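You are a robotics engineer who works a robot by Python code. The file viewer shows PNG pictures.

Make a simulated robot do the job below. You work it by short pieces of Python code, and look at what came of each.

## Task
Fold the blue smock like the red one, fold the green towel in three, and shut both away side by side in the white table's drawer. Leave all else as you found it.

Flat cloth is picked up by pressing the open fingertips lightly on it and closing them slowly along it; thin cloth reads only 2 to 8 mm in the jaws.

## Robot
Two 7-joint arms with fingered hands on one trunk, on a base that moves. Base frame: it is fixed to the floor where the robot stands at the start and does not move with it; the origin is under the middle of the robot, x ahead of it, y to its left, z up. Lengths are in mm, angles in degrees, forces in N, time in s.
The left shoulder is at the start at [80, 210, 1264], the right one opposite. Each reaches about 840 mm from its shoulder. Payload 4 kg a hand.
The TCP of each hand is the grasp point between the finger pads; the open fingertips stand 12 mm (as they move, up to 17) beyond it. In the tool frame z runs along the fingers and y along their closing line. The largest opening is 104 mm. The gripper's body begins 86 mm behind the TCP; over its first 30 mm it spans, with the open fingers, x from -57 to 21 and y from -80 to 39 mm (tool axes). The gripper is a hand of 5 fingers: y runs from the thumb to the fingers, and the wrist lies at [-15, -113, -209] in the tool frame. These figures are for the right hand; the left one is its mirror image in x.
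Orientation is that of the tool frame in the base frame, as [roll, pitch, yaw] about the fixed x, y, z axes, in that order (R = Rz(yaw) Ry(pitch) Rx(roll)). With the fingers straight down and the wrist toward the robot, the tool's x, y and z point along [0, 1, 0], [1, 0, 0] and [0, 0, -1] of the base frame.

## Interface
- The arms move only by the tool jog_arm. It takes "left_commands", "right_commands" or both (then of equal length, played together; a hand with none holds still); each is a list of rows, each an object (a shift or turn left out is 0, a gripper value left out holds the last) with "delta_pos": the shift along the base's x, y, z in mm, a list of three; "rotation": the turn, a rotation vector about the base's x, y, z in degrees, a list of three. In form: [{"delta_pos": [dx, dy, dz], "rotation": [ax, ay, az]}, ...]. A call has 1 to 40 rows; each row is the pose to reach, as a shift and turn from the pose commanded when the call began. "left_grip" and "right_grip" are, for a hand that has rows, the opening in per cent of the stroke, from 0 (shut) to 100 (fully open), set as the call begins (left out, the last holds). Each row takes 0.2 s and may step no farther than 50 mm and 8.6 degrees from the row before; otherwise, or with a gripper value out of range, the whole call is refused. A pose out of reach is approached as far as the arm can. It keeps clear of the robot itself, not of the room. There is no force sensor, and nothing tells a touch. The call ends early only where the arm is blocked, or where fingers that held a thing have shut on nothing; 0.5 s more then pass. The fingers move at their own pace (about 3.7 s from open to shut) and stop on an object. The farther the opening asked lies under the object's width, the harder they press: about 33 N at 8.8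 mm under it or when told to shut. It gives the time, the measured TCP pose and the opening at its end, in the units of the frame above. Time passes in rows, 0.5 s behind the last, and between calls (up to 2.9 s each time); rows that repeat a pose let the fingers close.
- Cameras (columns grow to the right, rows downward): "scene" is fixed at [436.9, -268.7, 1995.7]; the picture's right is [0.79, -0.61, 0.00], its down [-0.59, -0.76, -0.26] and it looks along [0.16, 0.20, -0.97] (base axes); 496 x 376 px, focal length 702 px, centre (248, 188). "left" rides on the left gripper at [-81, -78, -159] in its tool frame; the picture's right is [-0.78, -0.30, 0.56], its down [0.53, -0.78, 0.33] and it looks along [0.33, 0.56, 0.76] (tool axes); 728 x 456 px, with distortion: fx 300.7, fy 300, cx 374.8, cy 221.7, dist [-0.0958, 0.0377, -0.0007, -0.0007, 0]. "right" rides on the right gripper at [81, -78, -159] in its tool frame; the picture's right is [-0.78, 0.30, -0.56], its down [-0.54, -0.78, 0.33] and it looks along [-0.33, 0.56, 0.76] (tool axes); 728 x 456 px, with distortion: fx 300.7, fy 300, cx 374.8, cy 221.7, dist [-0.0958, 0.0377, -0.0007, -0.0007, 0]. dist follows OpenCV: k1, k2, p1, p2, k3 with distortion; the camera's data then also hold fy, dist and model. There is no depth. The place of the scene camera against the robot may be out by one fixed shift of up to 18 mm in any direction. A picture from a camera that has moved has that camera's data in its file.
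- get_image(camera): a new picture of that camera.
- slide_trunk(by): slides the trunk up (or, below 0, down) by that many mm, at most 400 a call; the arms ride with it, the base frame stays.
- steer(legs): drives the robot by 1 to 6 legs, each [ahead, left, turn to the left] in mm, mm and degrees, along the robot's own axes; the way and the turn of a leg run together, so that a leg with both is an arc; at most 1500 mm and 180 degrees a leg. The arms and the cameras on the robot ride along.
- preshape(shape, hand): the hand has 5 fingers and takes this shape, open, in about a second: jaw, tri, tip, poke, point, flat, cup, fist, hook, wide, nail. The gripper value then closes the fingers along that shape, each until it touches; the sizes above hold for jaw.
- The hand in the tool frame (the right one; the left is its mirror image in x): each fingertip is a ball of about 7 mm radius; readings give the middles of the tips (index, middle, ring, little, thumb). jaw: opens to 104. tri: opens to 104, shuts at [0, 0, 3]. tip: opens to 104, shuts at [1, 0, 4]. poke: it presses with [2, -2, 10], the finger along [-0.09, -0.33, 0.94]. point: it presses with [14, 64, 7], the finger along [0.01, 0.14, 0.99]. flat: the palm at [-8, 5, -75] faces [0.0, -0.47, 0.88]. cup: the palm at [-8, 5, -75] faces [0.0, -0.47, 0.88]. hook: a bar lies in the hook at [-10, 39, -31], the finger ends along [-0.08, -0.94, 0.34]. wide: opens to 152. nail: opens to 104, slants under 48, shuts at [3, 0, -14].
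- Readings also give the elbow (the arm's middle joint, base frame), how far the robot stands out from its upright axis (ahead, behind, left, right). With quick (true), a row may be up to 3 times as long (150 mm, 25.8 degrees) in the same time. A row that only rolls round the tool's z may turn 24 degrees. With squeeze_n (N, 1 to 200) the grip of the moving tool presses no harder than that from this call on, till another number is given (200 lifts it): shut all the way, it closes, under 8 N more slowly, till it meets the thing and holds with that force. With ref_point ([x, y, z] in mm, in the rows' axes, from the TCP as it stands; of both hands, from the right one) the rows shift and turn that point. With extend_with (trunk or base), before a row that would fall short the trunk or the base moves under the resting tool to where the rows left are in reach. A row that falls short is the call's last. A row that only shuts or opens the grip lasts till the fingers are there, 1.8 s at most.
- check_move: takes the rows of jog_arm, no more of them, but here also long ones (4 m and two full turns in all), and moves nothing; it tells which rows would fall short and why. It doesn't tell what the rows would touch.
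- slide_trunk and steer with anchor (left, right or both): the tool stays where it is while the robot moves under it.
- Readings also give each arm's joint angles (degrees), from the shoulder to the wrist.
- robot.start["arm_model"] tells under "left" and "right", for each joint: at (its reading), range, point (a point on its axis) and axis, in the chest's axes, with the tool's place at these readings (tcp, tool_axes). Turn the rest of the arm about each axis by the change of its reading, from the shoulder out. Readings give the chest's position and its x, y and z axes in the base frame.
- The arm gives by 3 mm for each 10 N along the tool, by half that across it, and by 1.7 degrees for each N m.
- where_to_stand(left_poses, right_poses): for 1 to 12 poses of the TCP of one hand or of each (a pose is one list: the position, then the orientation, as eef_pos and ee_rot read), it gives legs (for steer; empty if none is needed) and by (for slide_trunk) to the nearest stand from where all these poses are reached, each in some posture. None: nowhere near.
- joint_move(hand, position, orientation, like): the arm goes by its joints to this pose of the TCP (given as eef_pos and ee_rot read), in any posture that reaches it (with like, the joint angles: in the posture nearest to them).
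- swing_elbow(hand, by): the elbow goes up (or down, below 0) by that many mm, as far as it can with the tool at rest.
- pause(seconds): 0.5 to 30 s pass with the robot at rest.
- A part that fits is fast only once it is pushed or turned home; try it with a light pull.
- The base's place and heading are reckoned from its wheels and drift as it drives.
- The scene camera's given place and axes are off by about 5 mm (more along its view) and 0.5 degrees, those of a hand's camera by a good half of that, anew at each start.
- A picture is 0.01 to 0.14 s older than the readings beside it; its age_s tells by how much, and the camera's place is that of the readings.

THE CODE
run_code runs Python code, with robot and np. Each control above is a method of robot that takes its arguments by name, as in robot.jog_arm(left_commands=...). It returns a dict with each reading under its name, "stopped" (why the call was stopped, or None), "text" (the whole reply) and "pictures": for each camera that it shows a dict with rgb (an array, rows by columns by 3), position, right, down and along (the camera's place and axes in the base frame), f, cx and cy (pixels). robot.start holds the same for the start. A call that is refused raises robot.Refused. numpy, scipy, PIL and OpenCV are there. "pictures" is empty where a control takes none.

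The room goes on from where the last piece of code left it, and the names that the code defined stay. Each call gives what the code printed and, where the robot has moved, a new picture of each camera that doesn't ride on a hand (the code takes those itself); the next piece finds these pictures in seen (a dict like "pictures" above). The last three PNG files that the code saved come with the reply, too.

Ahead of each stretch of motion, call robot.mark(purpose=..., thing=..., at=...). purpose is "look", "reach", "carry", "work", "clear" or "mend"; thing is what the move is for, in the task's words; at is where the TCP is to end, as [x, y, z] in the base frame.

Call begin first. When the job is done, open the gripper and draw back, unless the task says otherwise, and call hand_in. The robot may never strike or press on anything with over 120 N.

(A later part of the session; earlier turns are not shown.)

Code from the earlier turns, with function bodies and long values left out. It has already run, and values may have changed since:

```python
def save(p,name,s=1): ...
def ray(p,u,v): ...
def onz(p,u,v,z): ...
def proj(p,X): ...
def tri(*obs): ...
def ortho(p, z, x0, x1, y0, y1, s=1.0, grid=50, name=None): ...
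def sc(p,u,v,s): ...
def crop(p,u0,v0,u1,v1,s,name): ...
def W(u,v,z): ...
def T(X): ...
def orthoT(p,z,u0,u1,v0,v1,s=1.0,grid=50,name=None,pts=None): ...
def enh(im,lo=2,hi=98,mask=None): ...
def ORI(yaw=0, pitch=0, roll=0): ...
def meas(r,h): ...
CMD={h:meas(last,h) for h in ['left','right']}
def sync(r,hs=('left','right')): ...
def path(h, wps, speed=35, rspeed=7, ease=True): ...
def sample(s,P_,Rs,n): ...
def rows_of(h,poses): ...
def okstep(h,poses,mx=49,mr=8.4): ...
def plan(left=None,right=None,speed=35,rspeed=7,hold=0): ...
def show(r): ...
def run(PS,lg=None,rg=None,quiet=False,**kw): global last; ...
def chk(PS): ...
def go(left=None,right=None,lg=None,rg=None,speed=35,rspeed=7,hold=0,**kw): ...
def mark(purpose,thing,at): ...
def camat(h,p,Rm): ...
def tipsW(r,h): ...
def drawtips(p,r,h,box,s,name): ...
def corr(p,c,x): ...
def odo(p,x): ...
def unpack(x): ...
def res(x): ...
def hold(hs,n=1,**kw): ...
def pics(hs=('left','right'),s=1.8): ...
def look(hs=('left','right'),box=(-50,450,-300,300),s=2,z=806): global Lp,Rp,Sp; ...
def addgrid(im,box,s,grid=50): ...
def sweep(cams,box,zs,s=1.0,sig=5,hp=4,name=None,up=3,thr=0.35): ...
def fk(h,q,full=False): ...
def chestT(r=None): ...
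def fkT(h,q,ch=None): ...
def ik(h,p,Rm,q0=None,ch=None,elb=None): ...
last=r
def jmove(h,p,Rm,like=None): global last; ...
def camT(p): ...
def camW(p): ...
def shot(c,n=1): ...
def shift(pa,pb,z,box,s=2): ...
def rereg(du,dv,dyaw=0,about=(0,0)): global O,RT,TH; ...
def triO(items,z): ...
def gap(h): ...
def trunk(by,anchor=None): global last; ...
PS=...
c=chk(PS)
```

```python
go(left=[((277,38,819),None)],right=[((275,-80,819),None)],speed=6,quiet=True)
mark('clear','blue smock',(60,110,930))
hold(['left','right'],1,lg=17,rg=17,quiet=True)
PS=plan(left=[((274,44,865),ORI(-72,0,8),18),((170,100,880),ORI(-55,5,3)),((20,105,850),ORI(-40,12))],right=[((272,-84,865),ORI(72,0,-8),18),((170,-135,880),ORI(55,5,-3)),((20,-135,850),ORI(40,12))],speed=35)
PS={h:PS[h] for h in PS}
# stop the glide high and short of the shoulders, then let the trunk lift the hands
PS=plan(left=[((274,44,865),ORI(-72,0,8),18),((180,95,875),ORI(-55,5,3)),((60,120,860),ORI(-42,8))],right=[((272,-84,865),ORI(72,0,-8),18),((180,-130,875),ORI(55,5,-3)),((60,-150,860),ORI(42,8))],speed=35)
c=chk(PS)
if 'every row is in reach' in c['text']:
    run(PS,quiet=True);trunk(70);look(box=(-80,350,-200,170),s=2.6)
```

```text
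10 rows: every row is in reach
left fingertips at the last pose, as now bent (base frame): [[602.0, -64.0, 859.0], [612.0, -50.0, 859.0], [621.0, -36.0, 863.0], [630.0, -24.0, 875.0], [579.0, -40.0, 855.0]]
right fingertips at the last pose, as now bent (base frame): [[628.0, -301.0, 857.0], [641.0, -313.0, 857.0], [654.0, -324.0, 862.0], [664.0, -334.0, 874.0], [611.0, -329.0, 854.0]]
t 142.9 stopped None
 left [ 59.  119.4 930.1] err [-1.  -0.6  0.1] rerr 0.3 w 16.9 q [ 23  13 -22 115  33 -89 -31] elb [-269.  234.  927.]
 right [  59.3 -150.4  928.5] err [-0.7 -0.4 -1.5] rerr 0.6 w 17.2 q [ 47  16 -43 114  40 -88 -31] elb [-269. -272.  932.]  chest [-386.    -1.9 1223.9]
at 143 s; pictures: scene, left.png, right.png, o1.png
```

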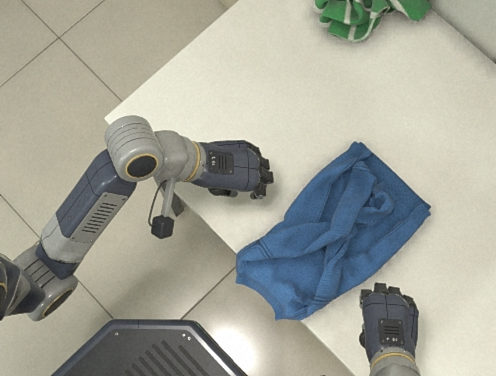

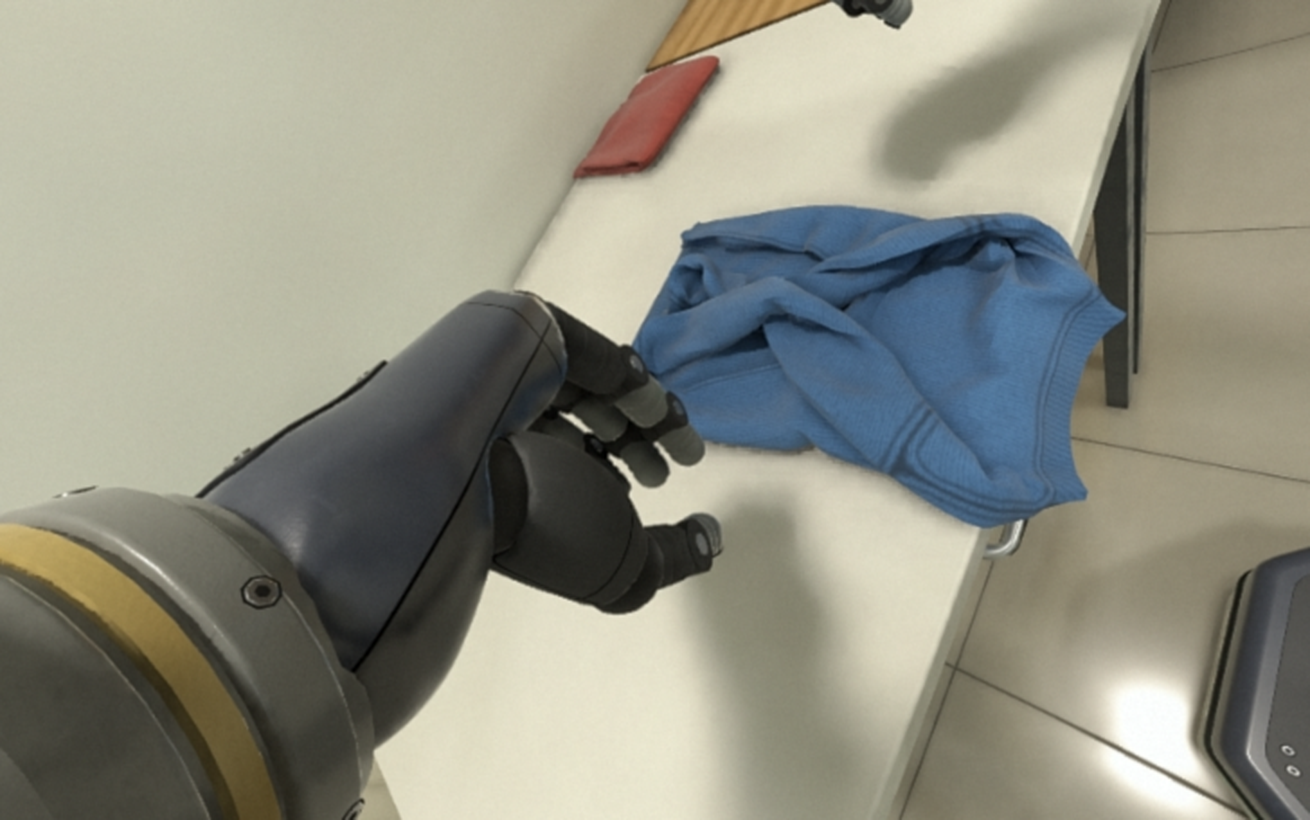

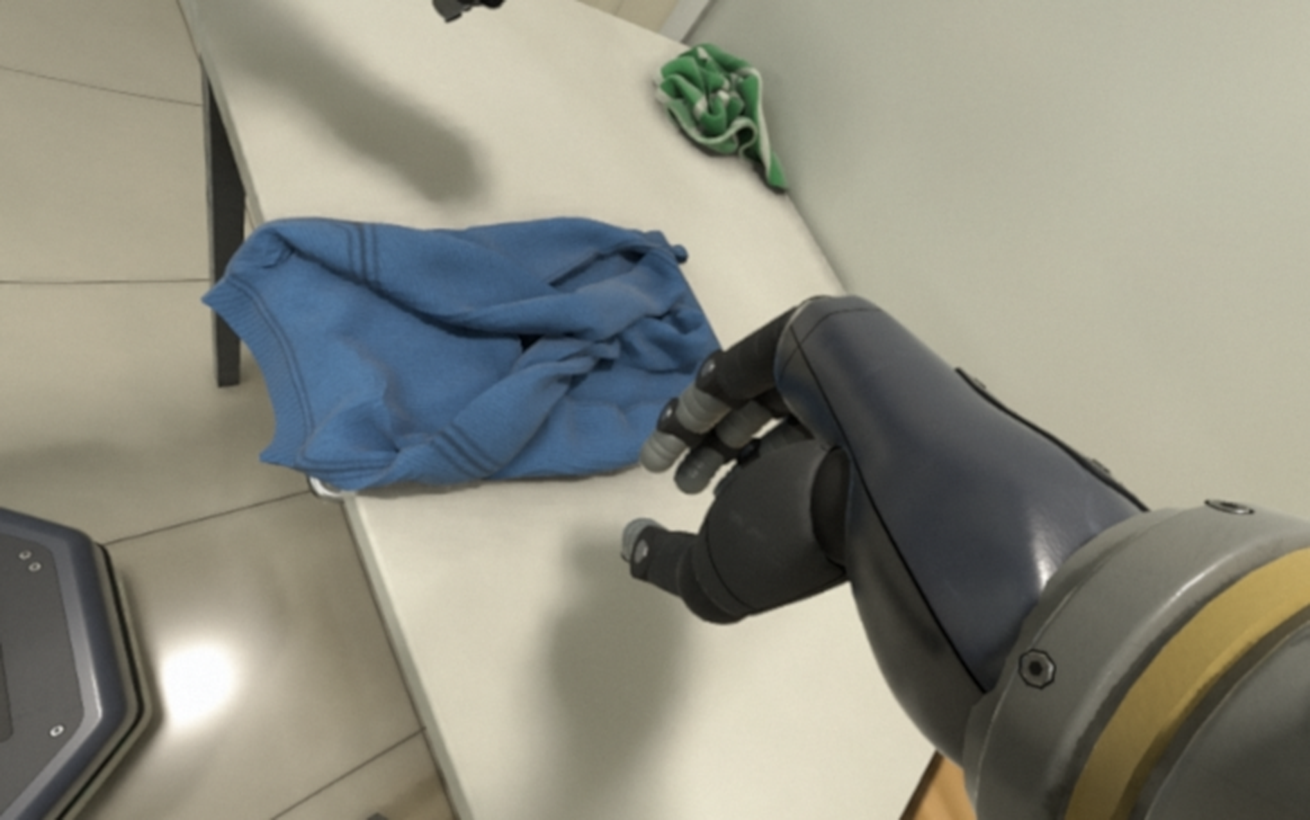

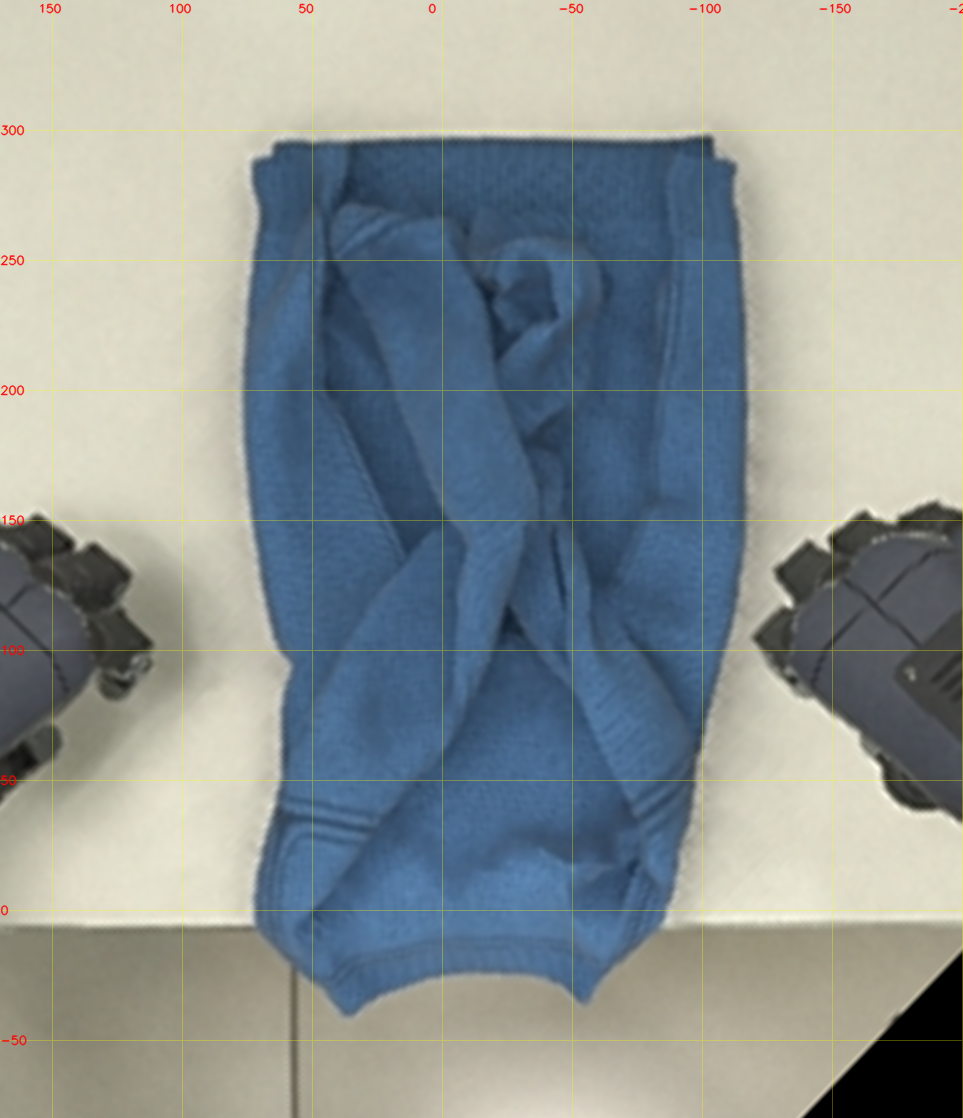

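```python
Lp=shot('left',8);Rp=shot('right',8);Sp=shot('scene',12)
Z,C=sweep([Lp,Rp,Sp],(-60,130,-130,100),np.arange(785,856,1.),name='h.png',up=5,sig=4)
orthoT(Lp,820,-60,130,-130,100,5,grid=10,name='o2.png');orthoT(Rp,820,-60,130,-130,100,5,grid=10,name='o3.png')
```

```text
at 143 s; pictures: h.png, o2.png, o3.png
```

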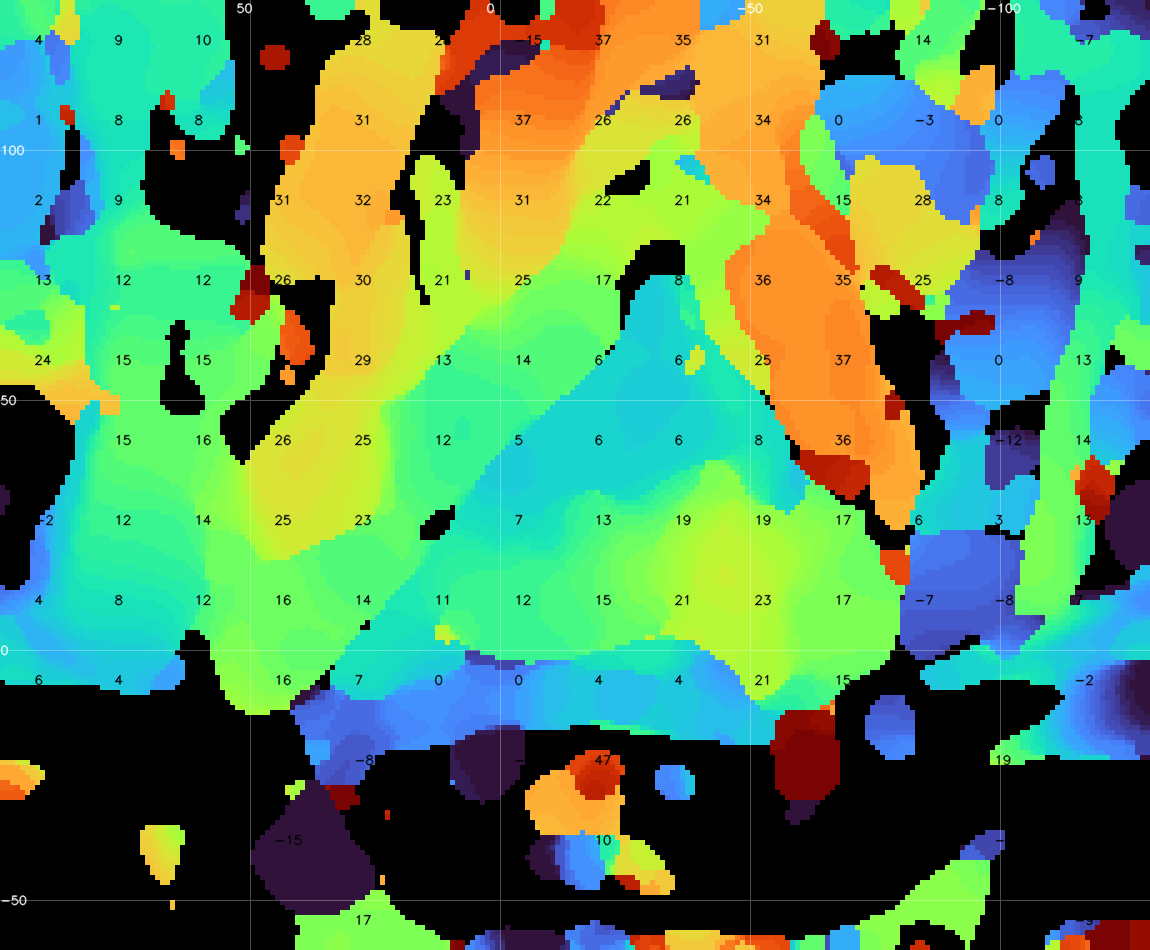

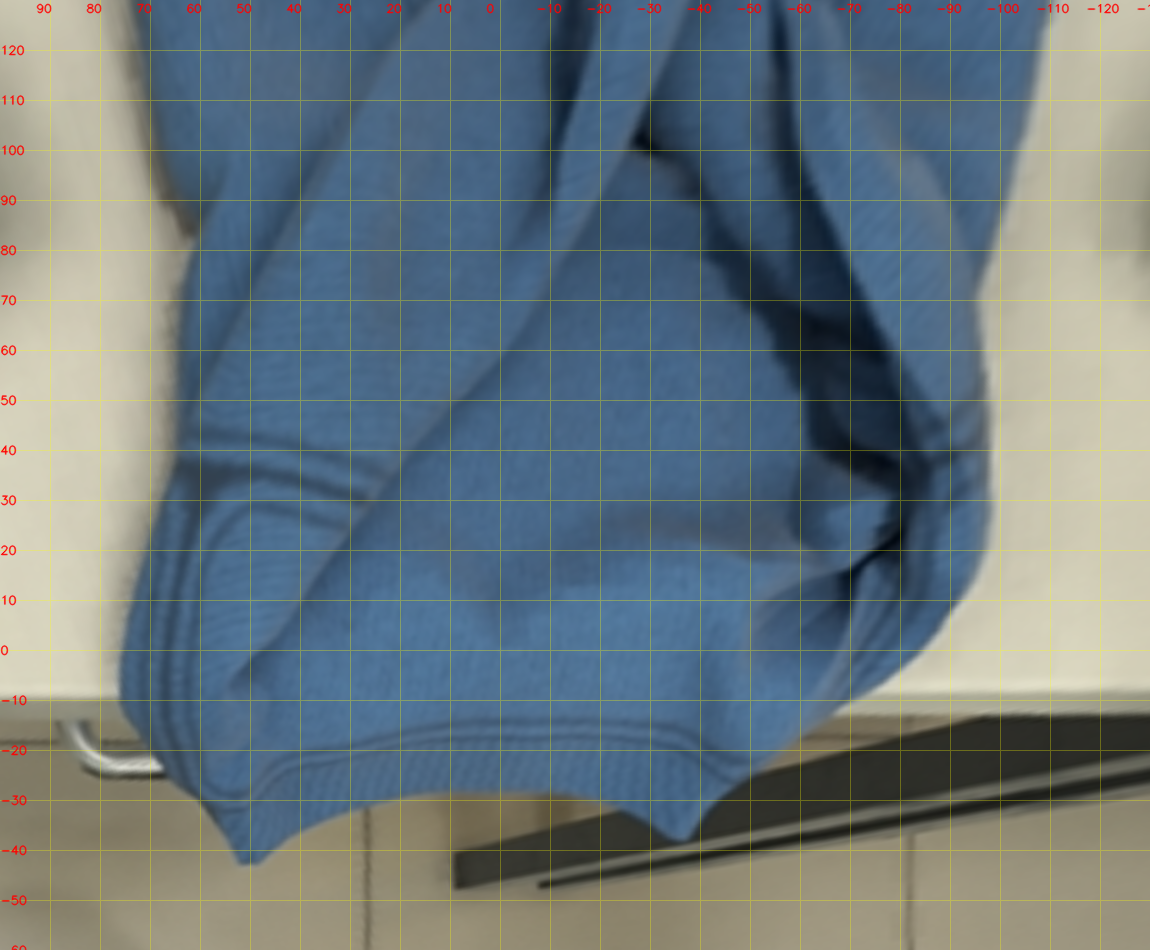

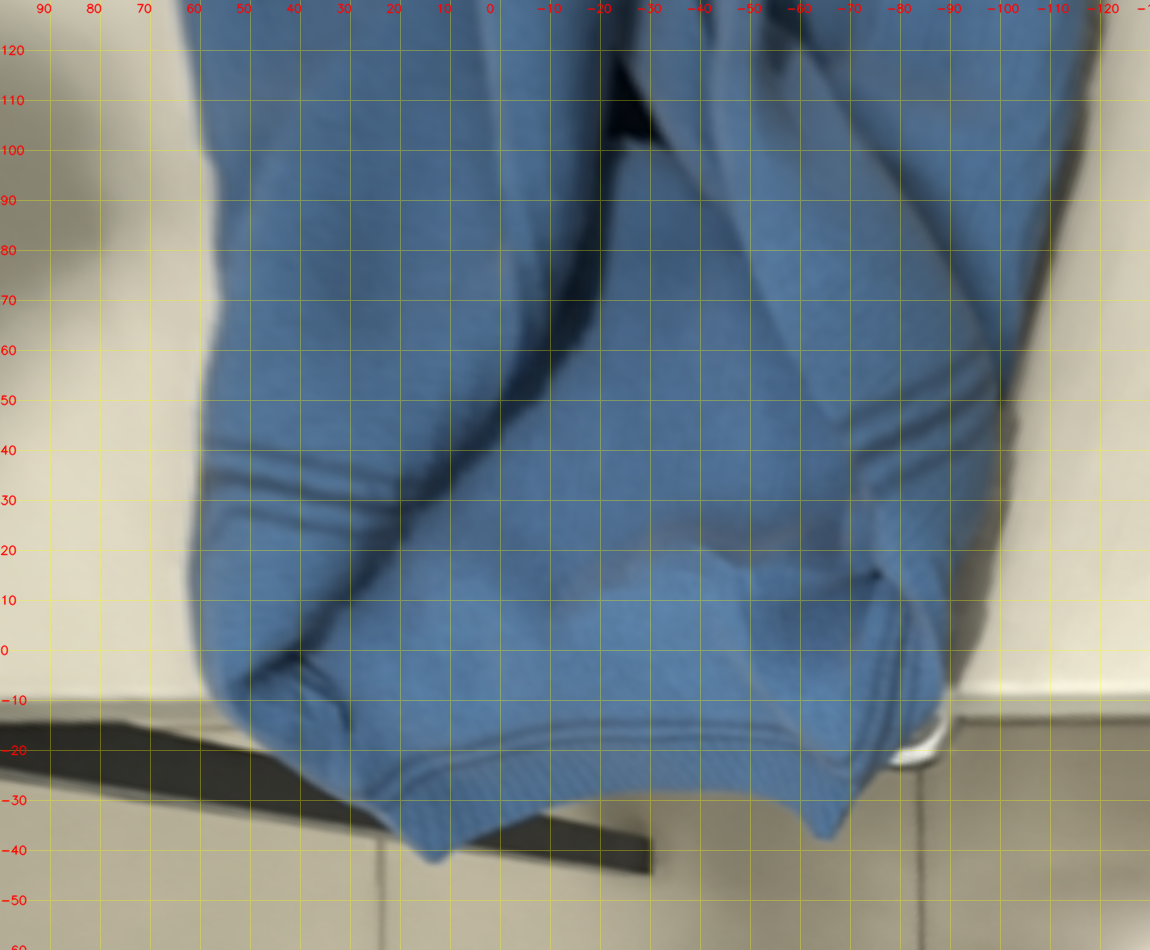

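```python
mark('mend','blue smock',(28,61,820))
PS=plan(left=[((32,70,865),ORI(-70,3)),((28,62,820),None,10)],right=[((32,-86,868),ORI(70,3)),((28,-80,828),None,10)],speed=25)
c=chk(PS)
if 'every row is in reach' in c['text']:
    run(PS,lg=27,rg=27)
    Lp=shot('left',1);Rp=shot('right',1);crop(Lp,280,150,520,370,4.5,'c1.png');crop(Rp,220,150,460,370,4.5,'c2.png')
```

```text
9 rows: every row is in reach
left fingertips at the last pose, as now bent (base frame): [[568.0, -128.0, 817.0], [584.0, -120.0, 817.0], [599.0, -112.0, 821.0], [613.0, -107.0, 833.0], [559.0, -95.0, 816.0]]
right fingertips at the last pose, as now bent (base frame): [[580.0, -234.0, 824.0], [597.0, -238.0, 824.0], [613.0, -241.0, 828.0], [628.0, -245.0, 840.0], [578.0, -267.0, 824.0]]
t 145.9 stopped None
 left [ 27.   61.7 820.8] err [-1.  -0.3  0.8] rerr 0.4 w 26.7 q [ 19   9 -27  98  39 -84 -58] elb [-284.  227.  925.]
 right [ 27.3 -80.1 828. ] err [-0.7 -0.1  0. ] rerr 0.4 w 27.9 q [ 42  12 -50  99  44 -85 -56] elb [-278. -257.  928.]  chest [-386.    -1.9 1223.9]
at 146 s; pictures: scene, c1.png, c2.png
```

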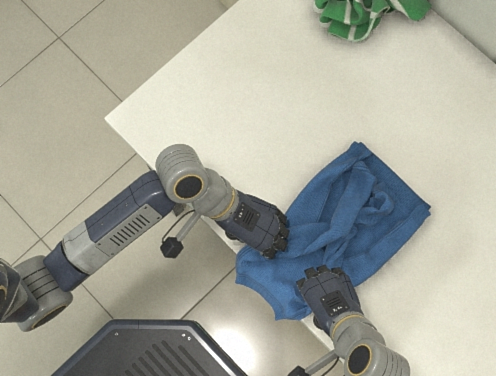

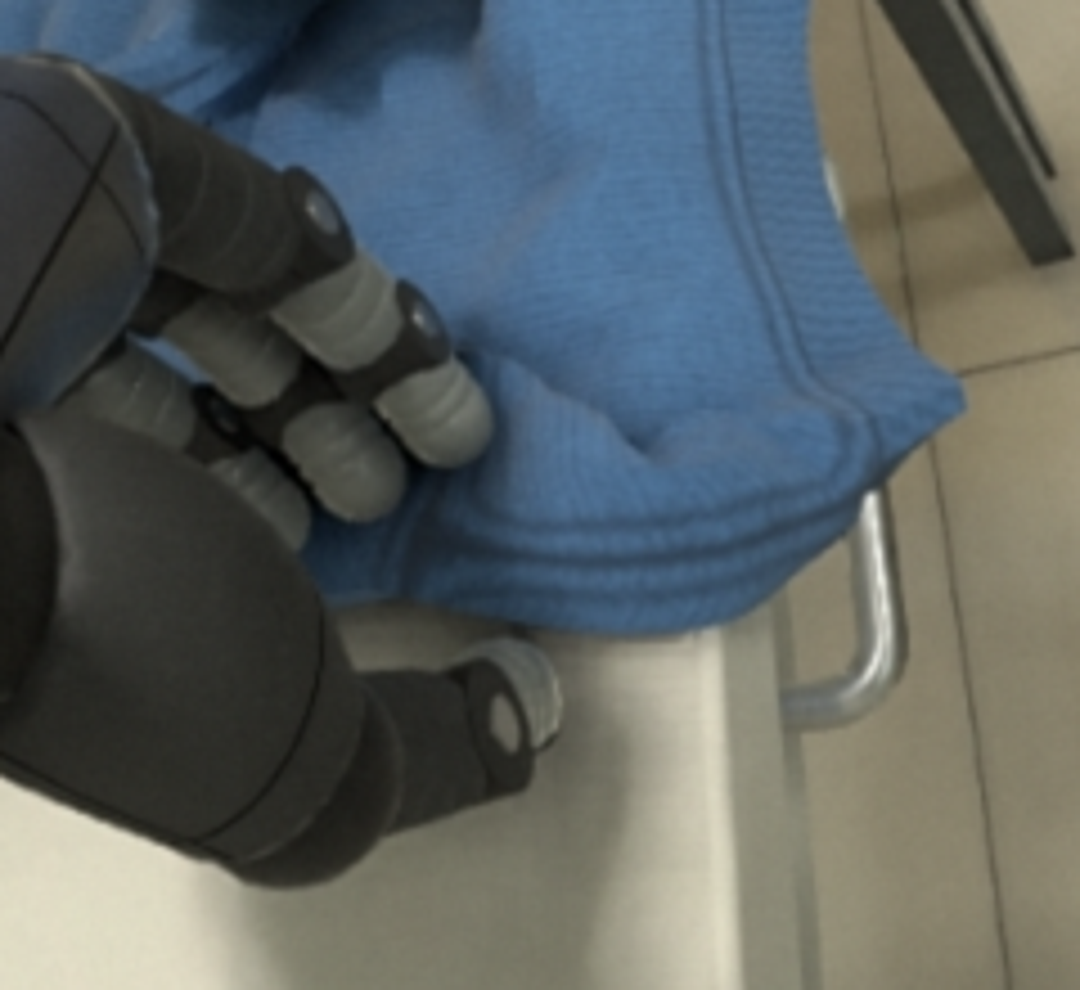

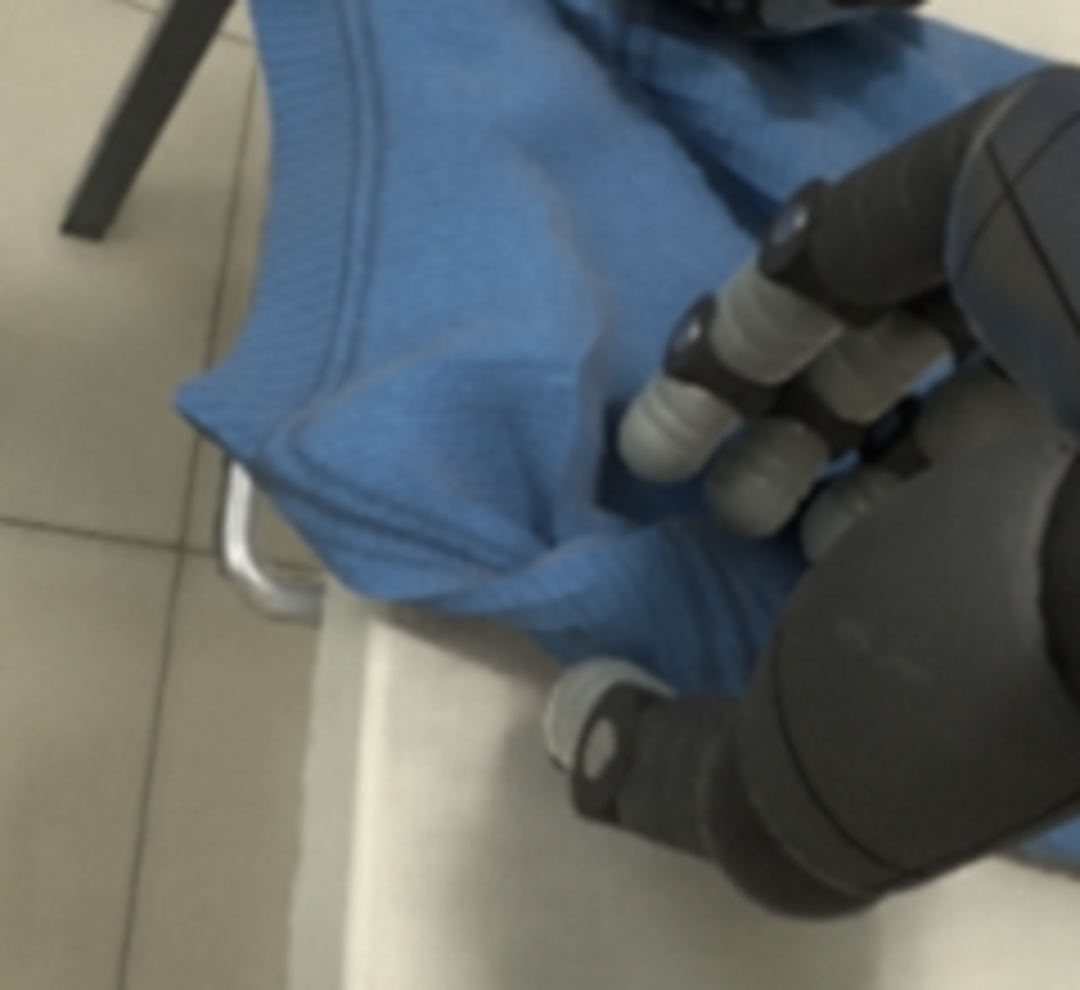

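```python
go(left=[((28,61,815),None)],speed=6,quiet=True)
hold(['left','right'],1,lg=0,rg=0,squeeze_n=7,quiet=True);print(gap('left'),gap('right'))
mark('mend','blue smock',(-24,102,828))
PS=plan(left=[((18,72,838),ORI(-70,5)),((-24,102,830),ORI(-72,12))],right=[((18,-92,845),ORI(70,5)),((-24,-126,830),ORI(72,12))],speed=14)
c=chk(PS)
if 'every row is in reach' in c['text']:
    run(PS);print(gap('left'),gap('right'));look(box=(-80,350,-200,170),s=2.6)
```

```text
11.6 13.3
6 rows: every row is in reach
left fingertips at the last pose, as now bent (base frame): [[506.0, -82.0, 827.0], [523.0, -76.0, 827.0], [536.0, -65.0, 829.0], [549.0, -58.0, 842.0], [508.0, -68.0, 824.0]]
right fingertips at the last pose, as now bent (base frame): [[530.0, -298.0, 826.0], [547.0, -302.0, 825.0], [563.0, -308.0, 829.0], [577.0, -312.0, 841.0], [533.0, -312.0, 823.0]]
t 150.4 stopped None
 left [-24.4 101.4 830.3] err [-0.4 -0.6  0.3] rerr 0.4 w 0.0 q [ 29  -3 -18 105  48 -93 -76] elb [-342.  198.  925.]
 right [ -24.2 -125.5  829.2] err [-0.2  0.5 -0.8] rerr 0.4 w 0.0 q [ 56  -3 -40 105  48 -97 -79] elb [-335. -195.  925.]  chest [-386.2   -1.9 1223.9]
10.7 13.3
at 150 s; pictures: scene, left.png, right.png, o1.png
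```

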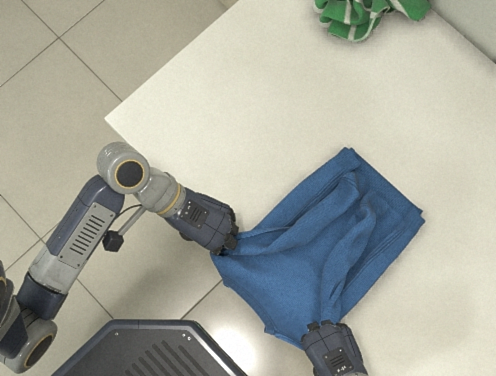

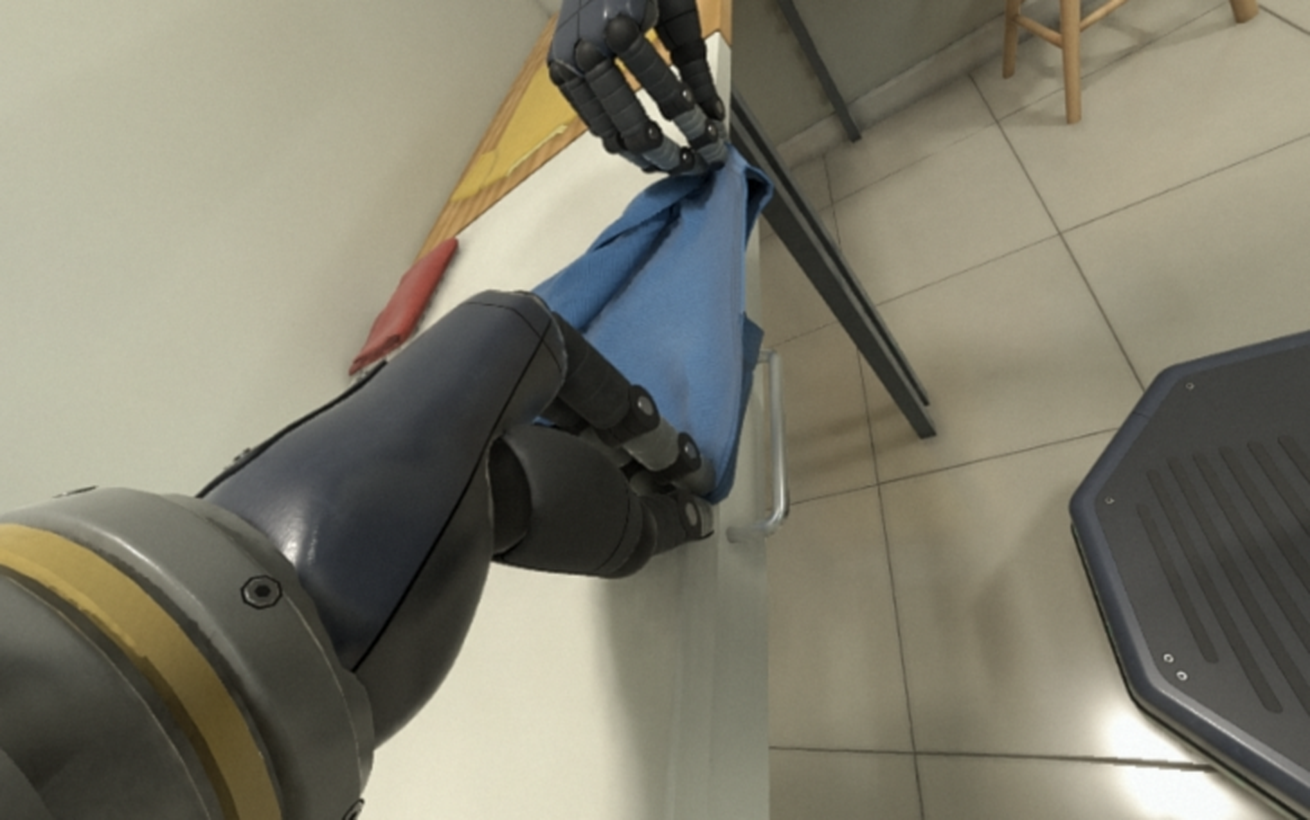

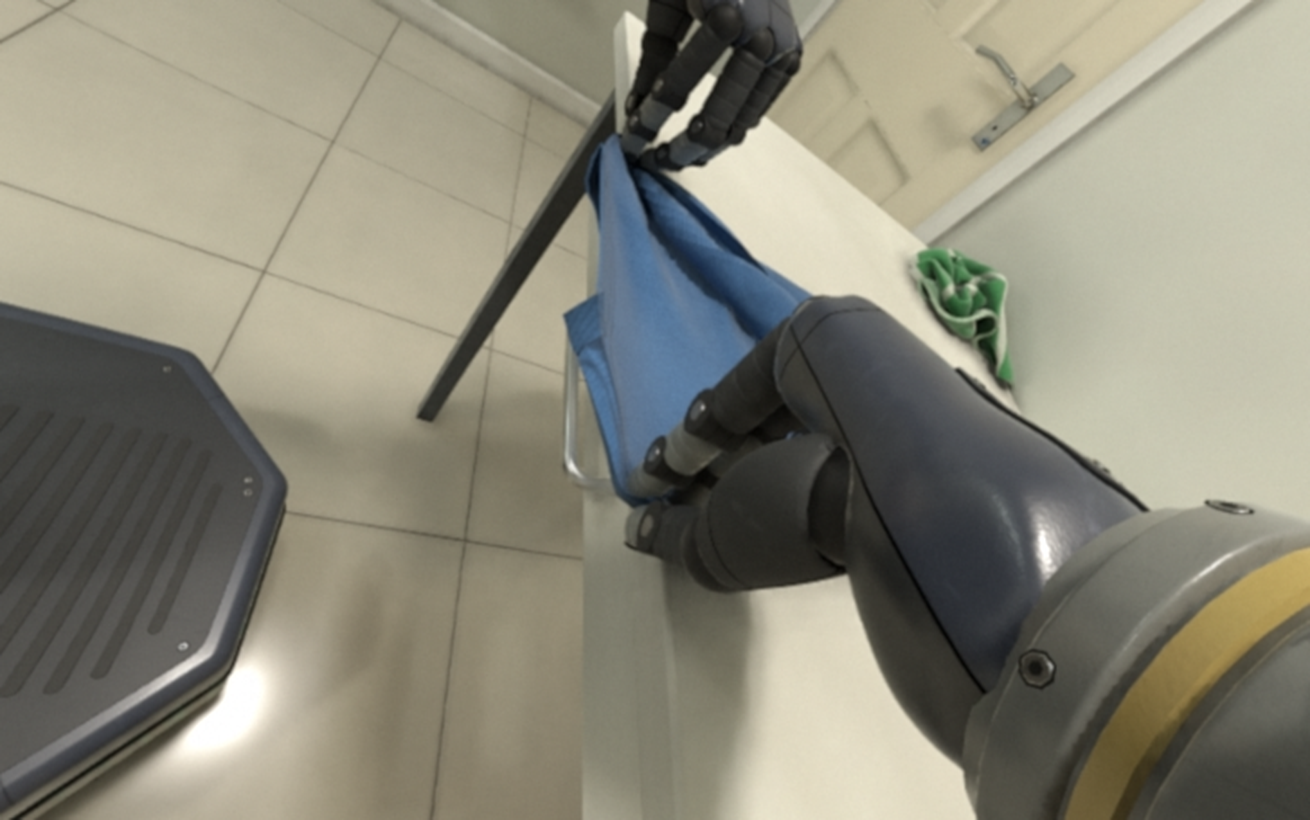

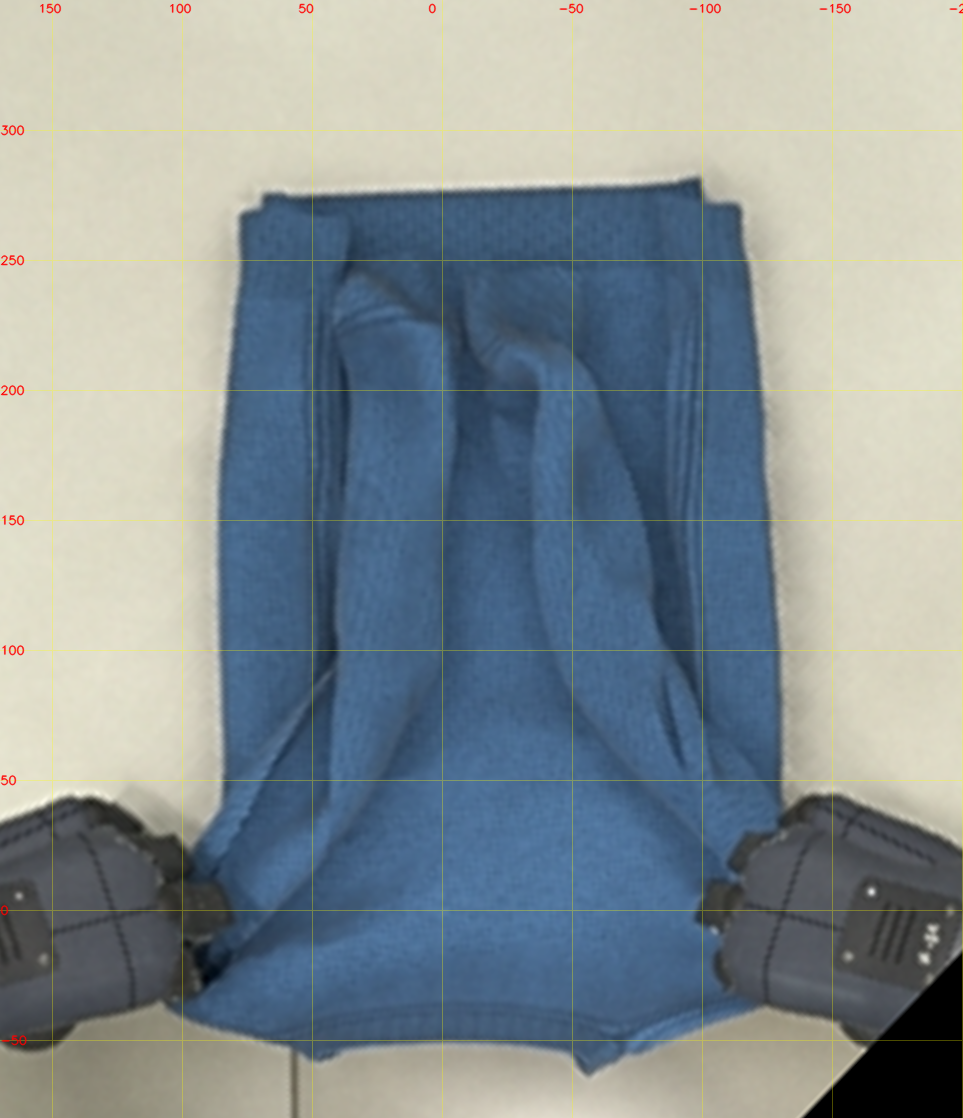

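```python
mark('work','blue smock',(-20,47,822))
PS=plan(left=[((-23,88,848),ORI(-72,8)),((-22,62,850),ORI(-72,2)),((-20,46,826),ORI(-72,0))],right=[((-23,-113,848),ORI(72,8)),((-22,-88,850),ORI(72,2)),((-20,-72,826),ORI(72,0))],speed=12)
c=chk(PS)
if 'every row is in reach' in c['text']:
    run(PS);print(gap('left'),gap('right'));look(box=(-80,350,-200,170),s=2.6)
```

```text
7 rows: every row is in reach
left fingertips at the last pose, as now bent (base frame): [[515.0, -136.0, 822.0], [532.0, -131.0, 822.0], [546.0, -120.0, 825.0], [560.0, -116.0, 838.0], [518.0, -123.0, 822.0]]
right fingertips at the last pose, as now bent (base frame): [[528.0, -244.0, 821.0], [545.0, -249.0, 820.0], [561.0, -254.0, 825.0], [576.0, -255.0, 837.0], [531.0, -259.0, 821.0]]
t 152.3 stopped None
 left [-20.4  45.6 826.2] err [-0.4 -0.4  0.2] rerr 0.3 w 0.0 q [ 17   3 -29 106  33 -88 -56] elb [-316.  216.  924.]
 right [-21.2 -72.3 825.5] err [-1.2 -0.3 -0.5] rerr 0.5 w 0.0 q [ 43   2 -50 107  34 -90 -59] elb [-319. -222.  924.]  chest [-386.2   -1.8 1223.9]
10.7 12.8
at 153 s; pictures: scene, left.png, right.png, o1.png
```

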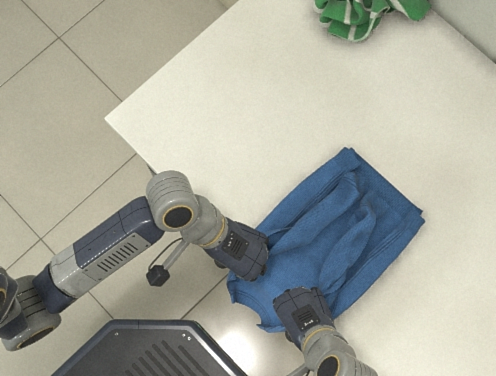

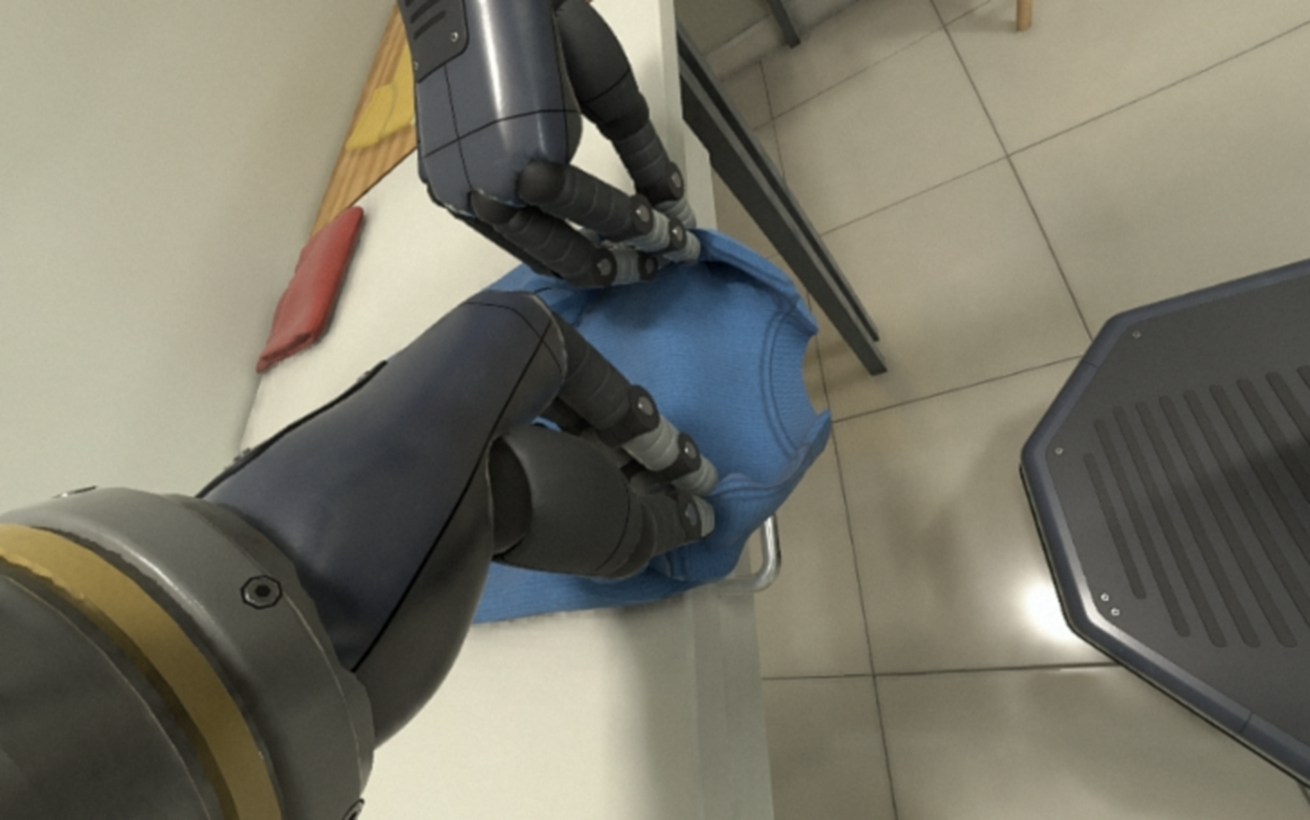

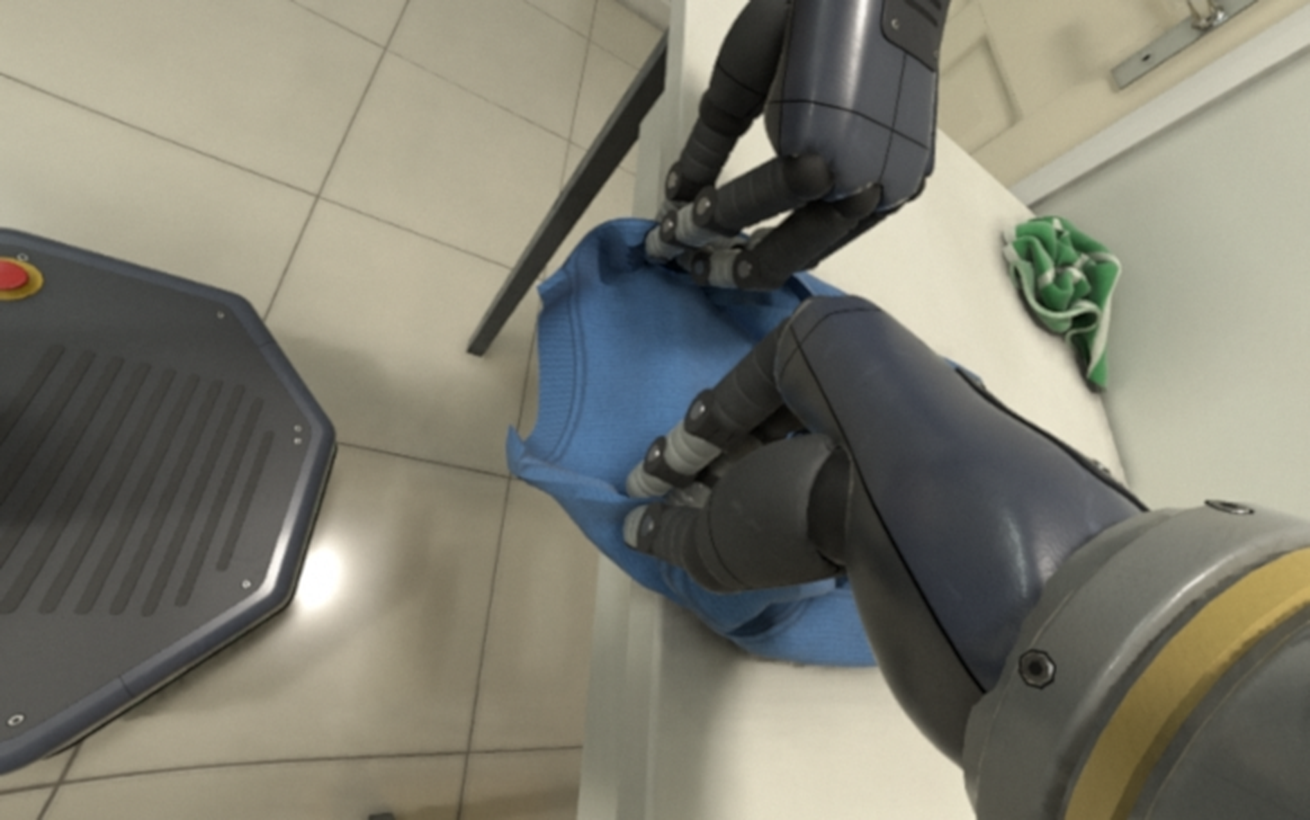

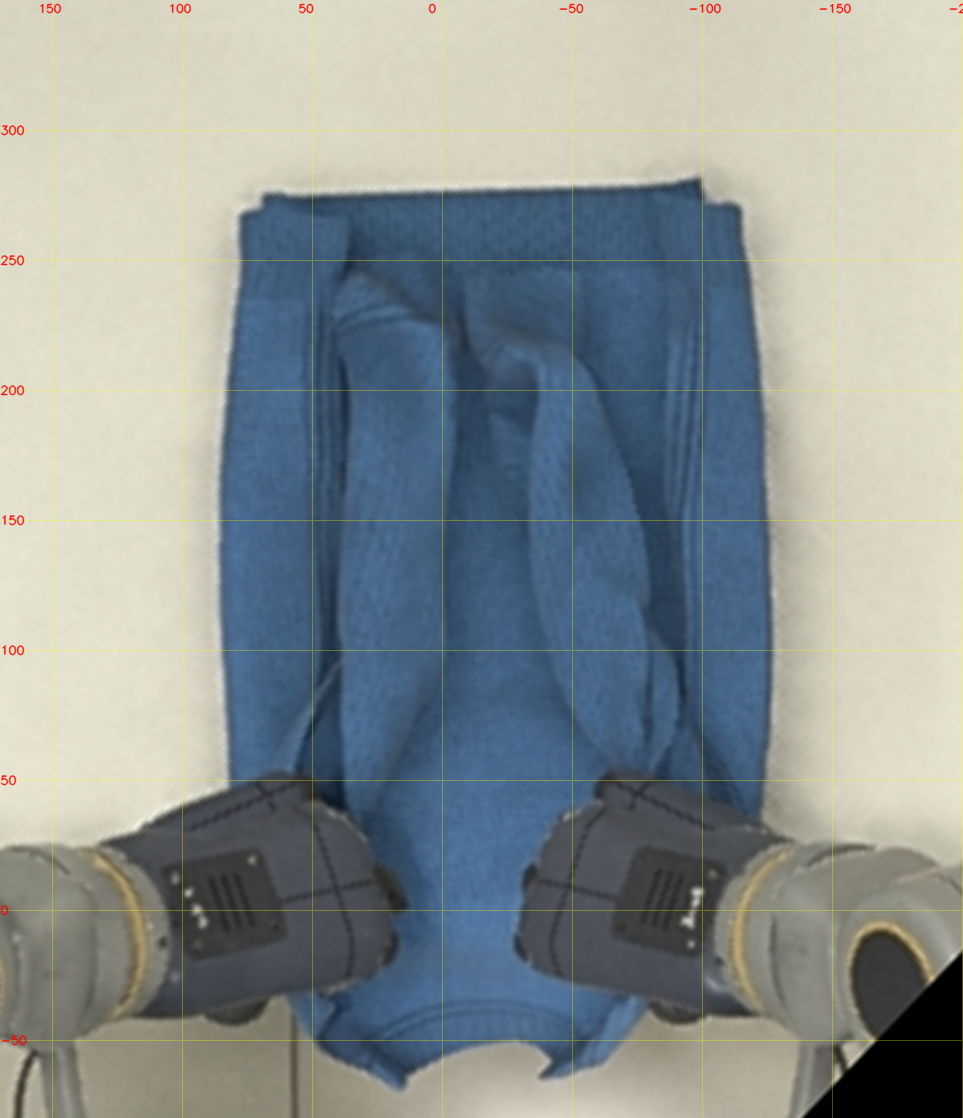

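```python
go(left=[((-15,46,816),ORI(-72,-4))],right=[((-15,-73,816),ORI(72,-4))],speed=6)
mark('clear','blue smock',(-40,120,900))
hold(['left','right'],1,lg=17,rg=17,quiet=True)
go(left=[((-15,50,858),ORI(-70,0),16),((-25,115,895),ORI(-45,15))],right=[((-15,-77,858),ORI(70,0),16),((-25,-145,895),ORI(45,15))],speed=30)
look(box=(-80,350,-200,170),s=2.6)
```

```text
t 154.1 stopped None
 left [-15.9  45.4 816.5] err [-0.9 -0.6  0.5] rerr 0.3 w 0.0 q [ 15   5 -30 103  30 -88 -53] elb [-304.  220.  924.]
 right [-15.  -73.6 815.8] err [ 0.  -0.6 -0.2] rerr 0.2 w 0.0 q [ 41   5 -52 104  32 -89 -55] elb [-305. -233.  924.]  chest [-386.5   -1.8 1224. ]
t 157.8 stopped None
 left [-26.1 114.7 894.3] err [-1.1 -0.3 -0.7] rerr 0.6 w 18.6 q [ 28 -15 -15 126  40 -82 -55] elb [-396.  168.  939.]
 right [ -25.2 -145.6  894.7] err [-0.2 -0.6 -0.3] rerr 0.5 w 16.5 q [ 60 -15 -35 125  40 -92 -64] elb [-365. -134.  939.]  chest [-386.7   -1.7 1223.8]
at 158 s; pictures: scene, left.png, right.png, o1.png
```

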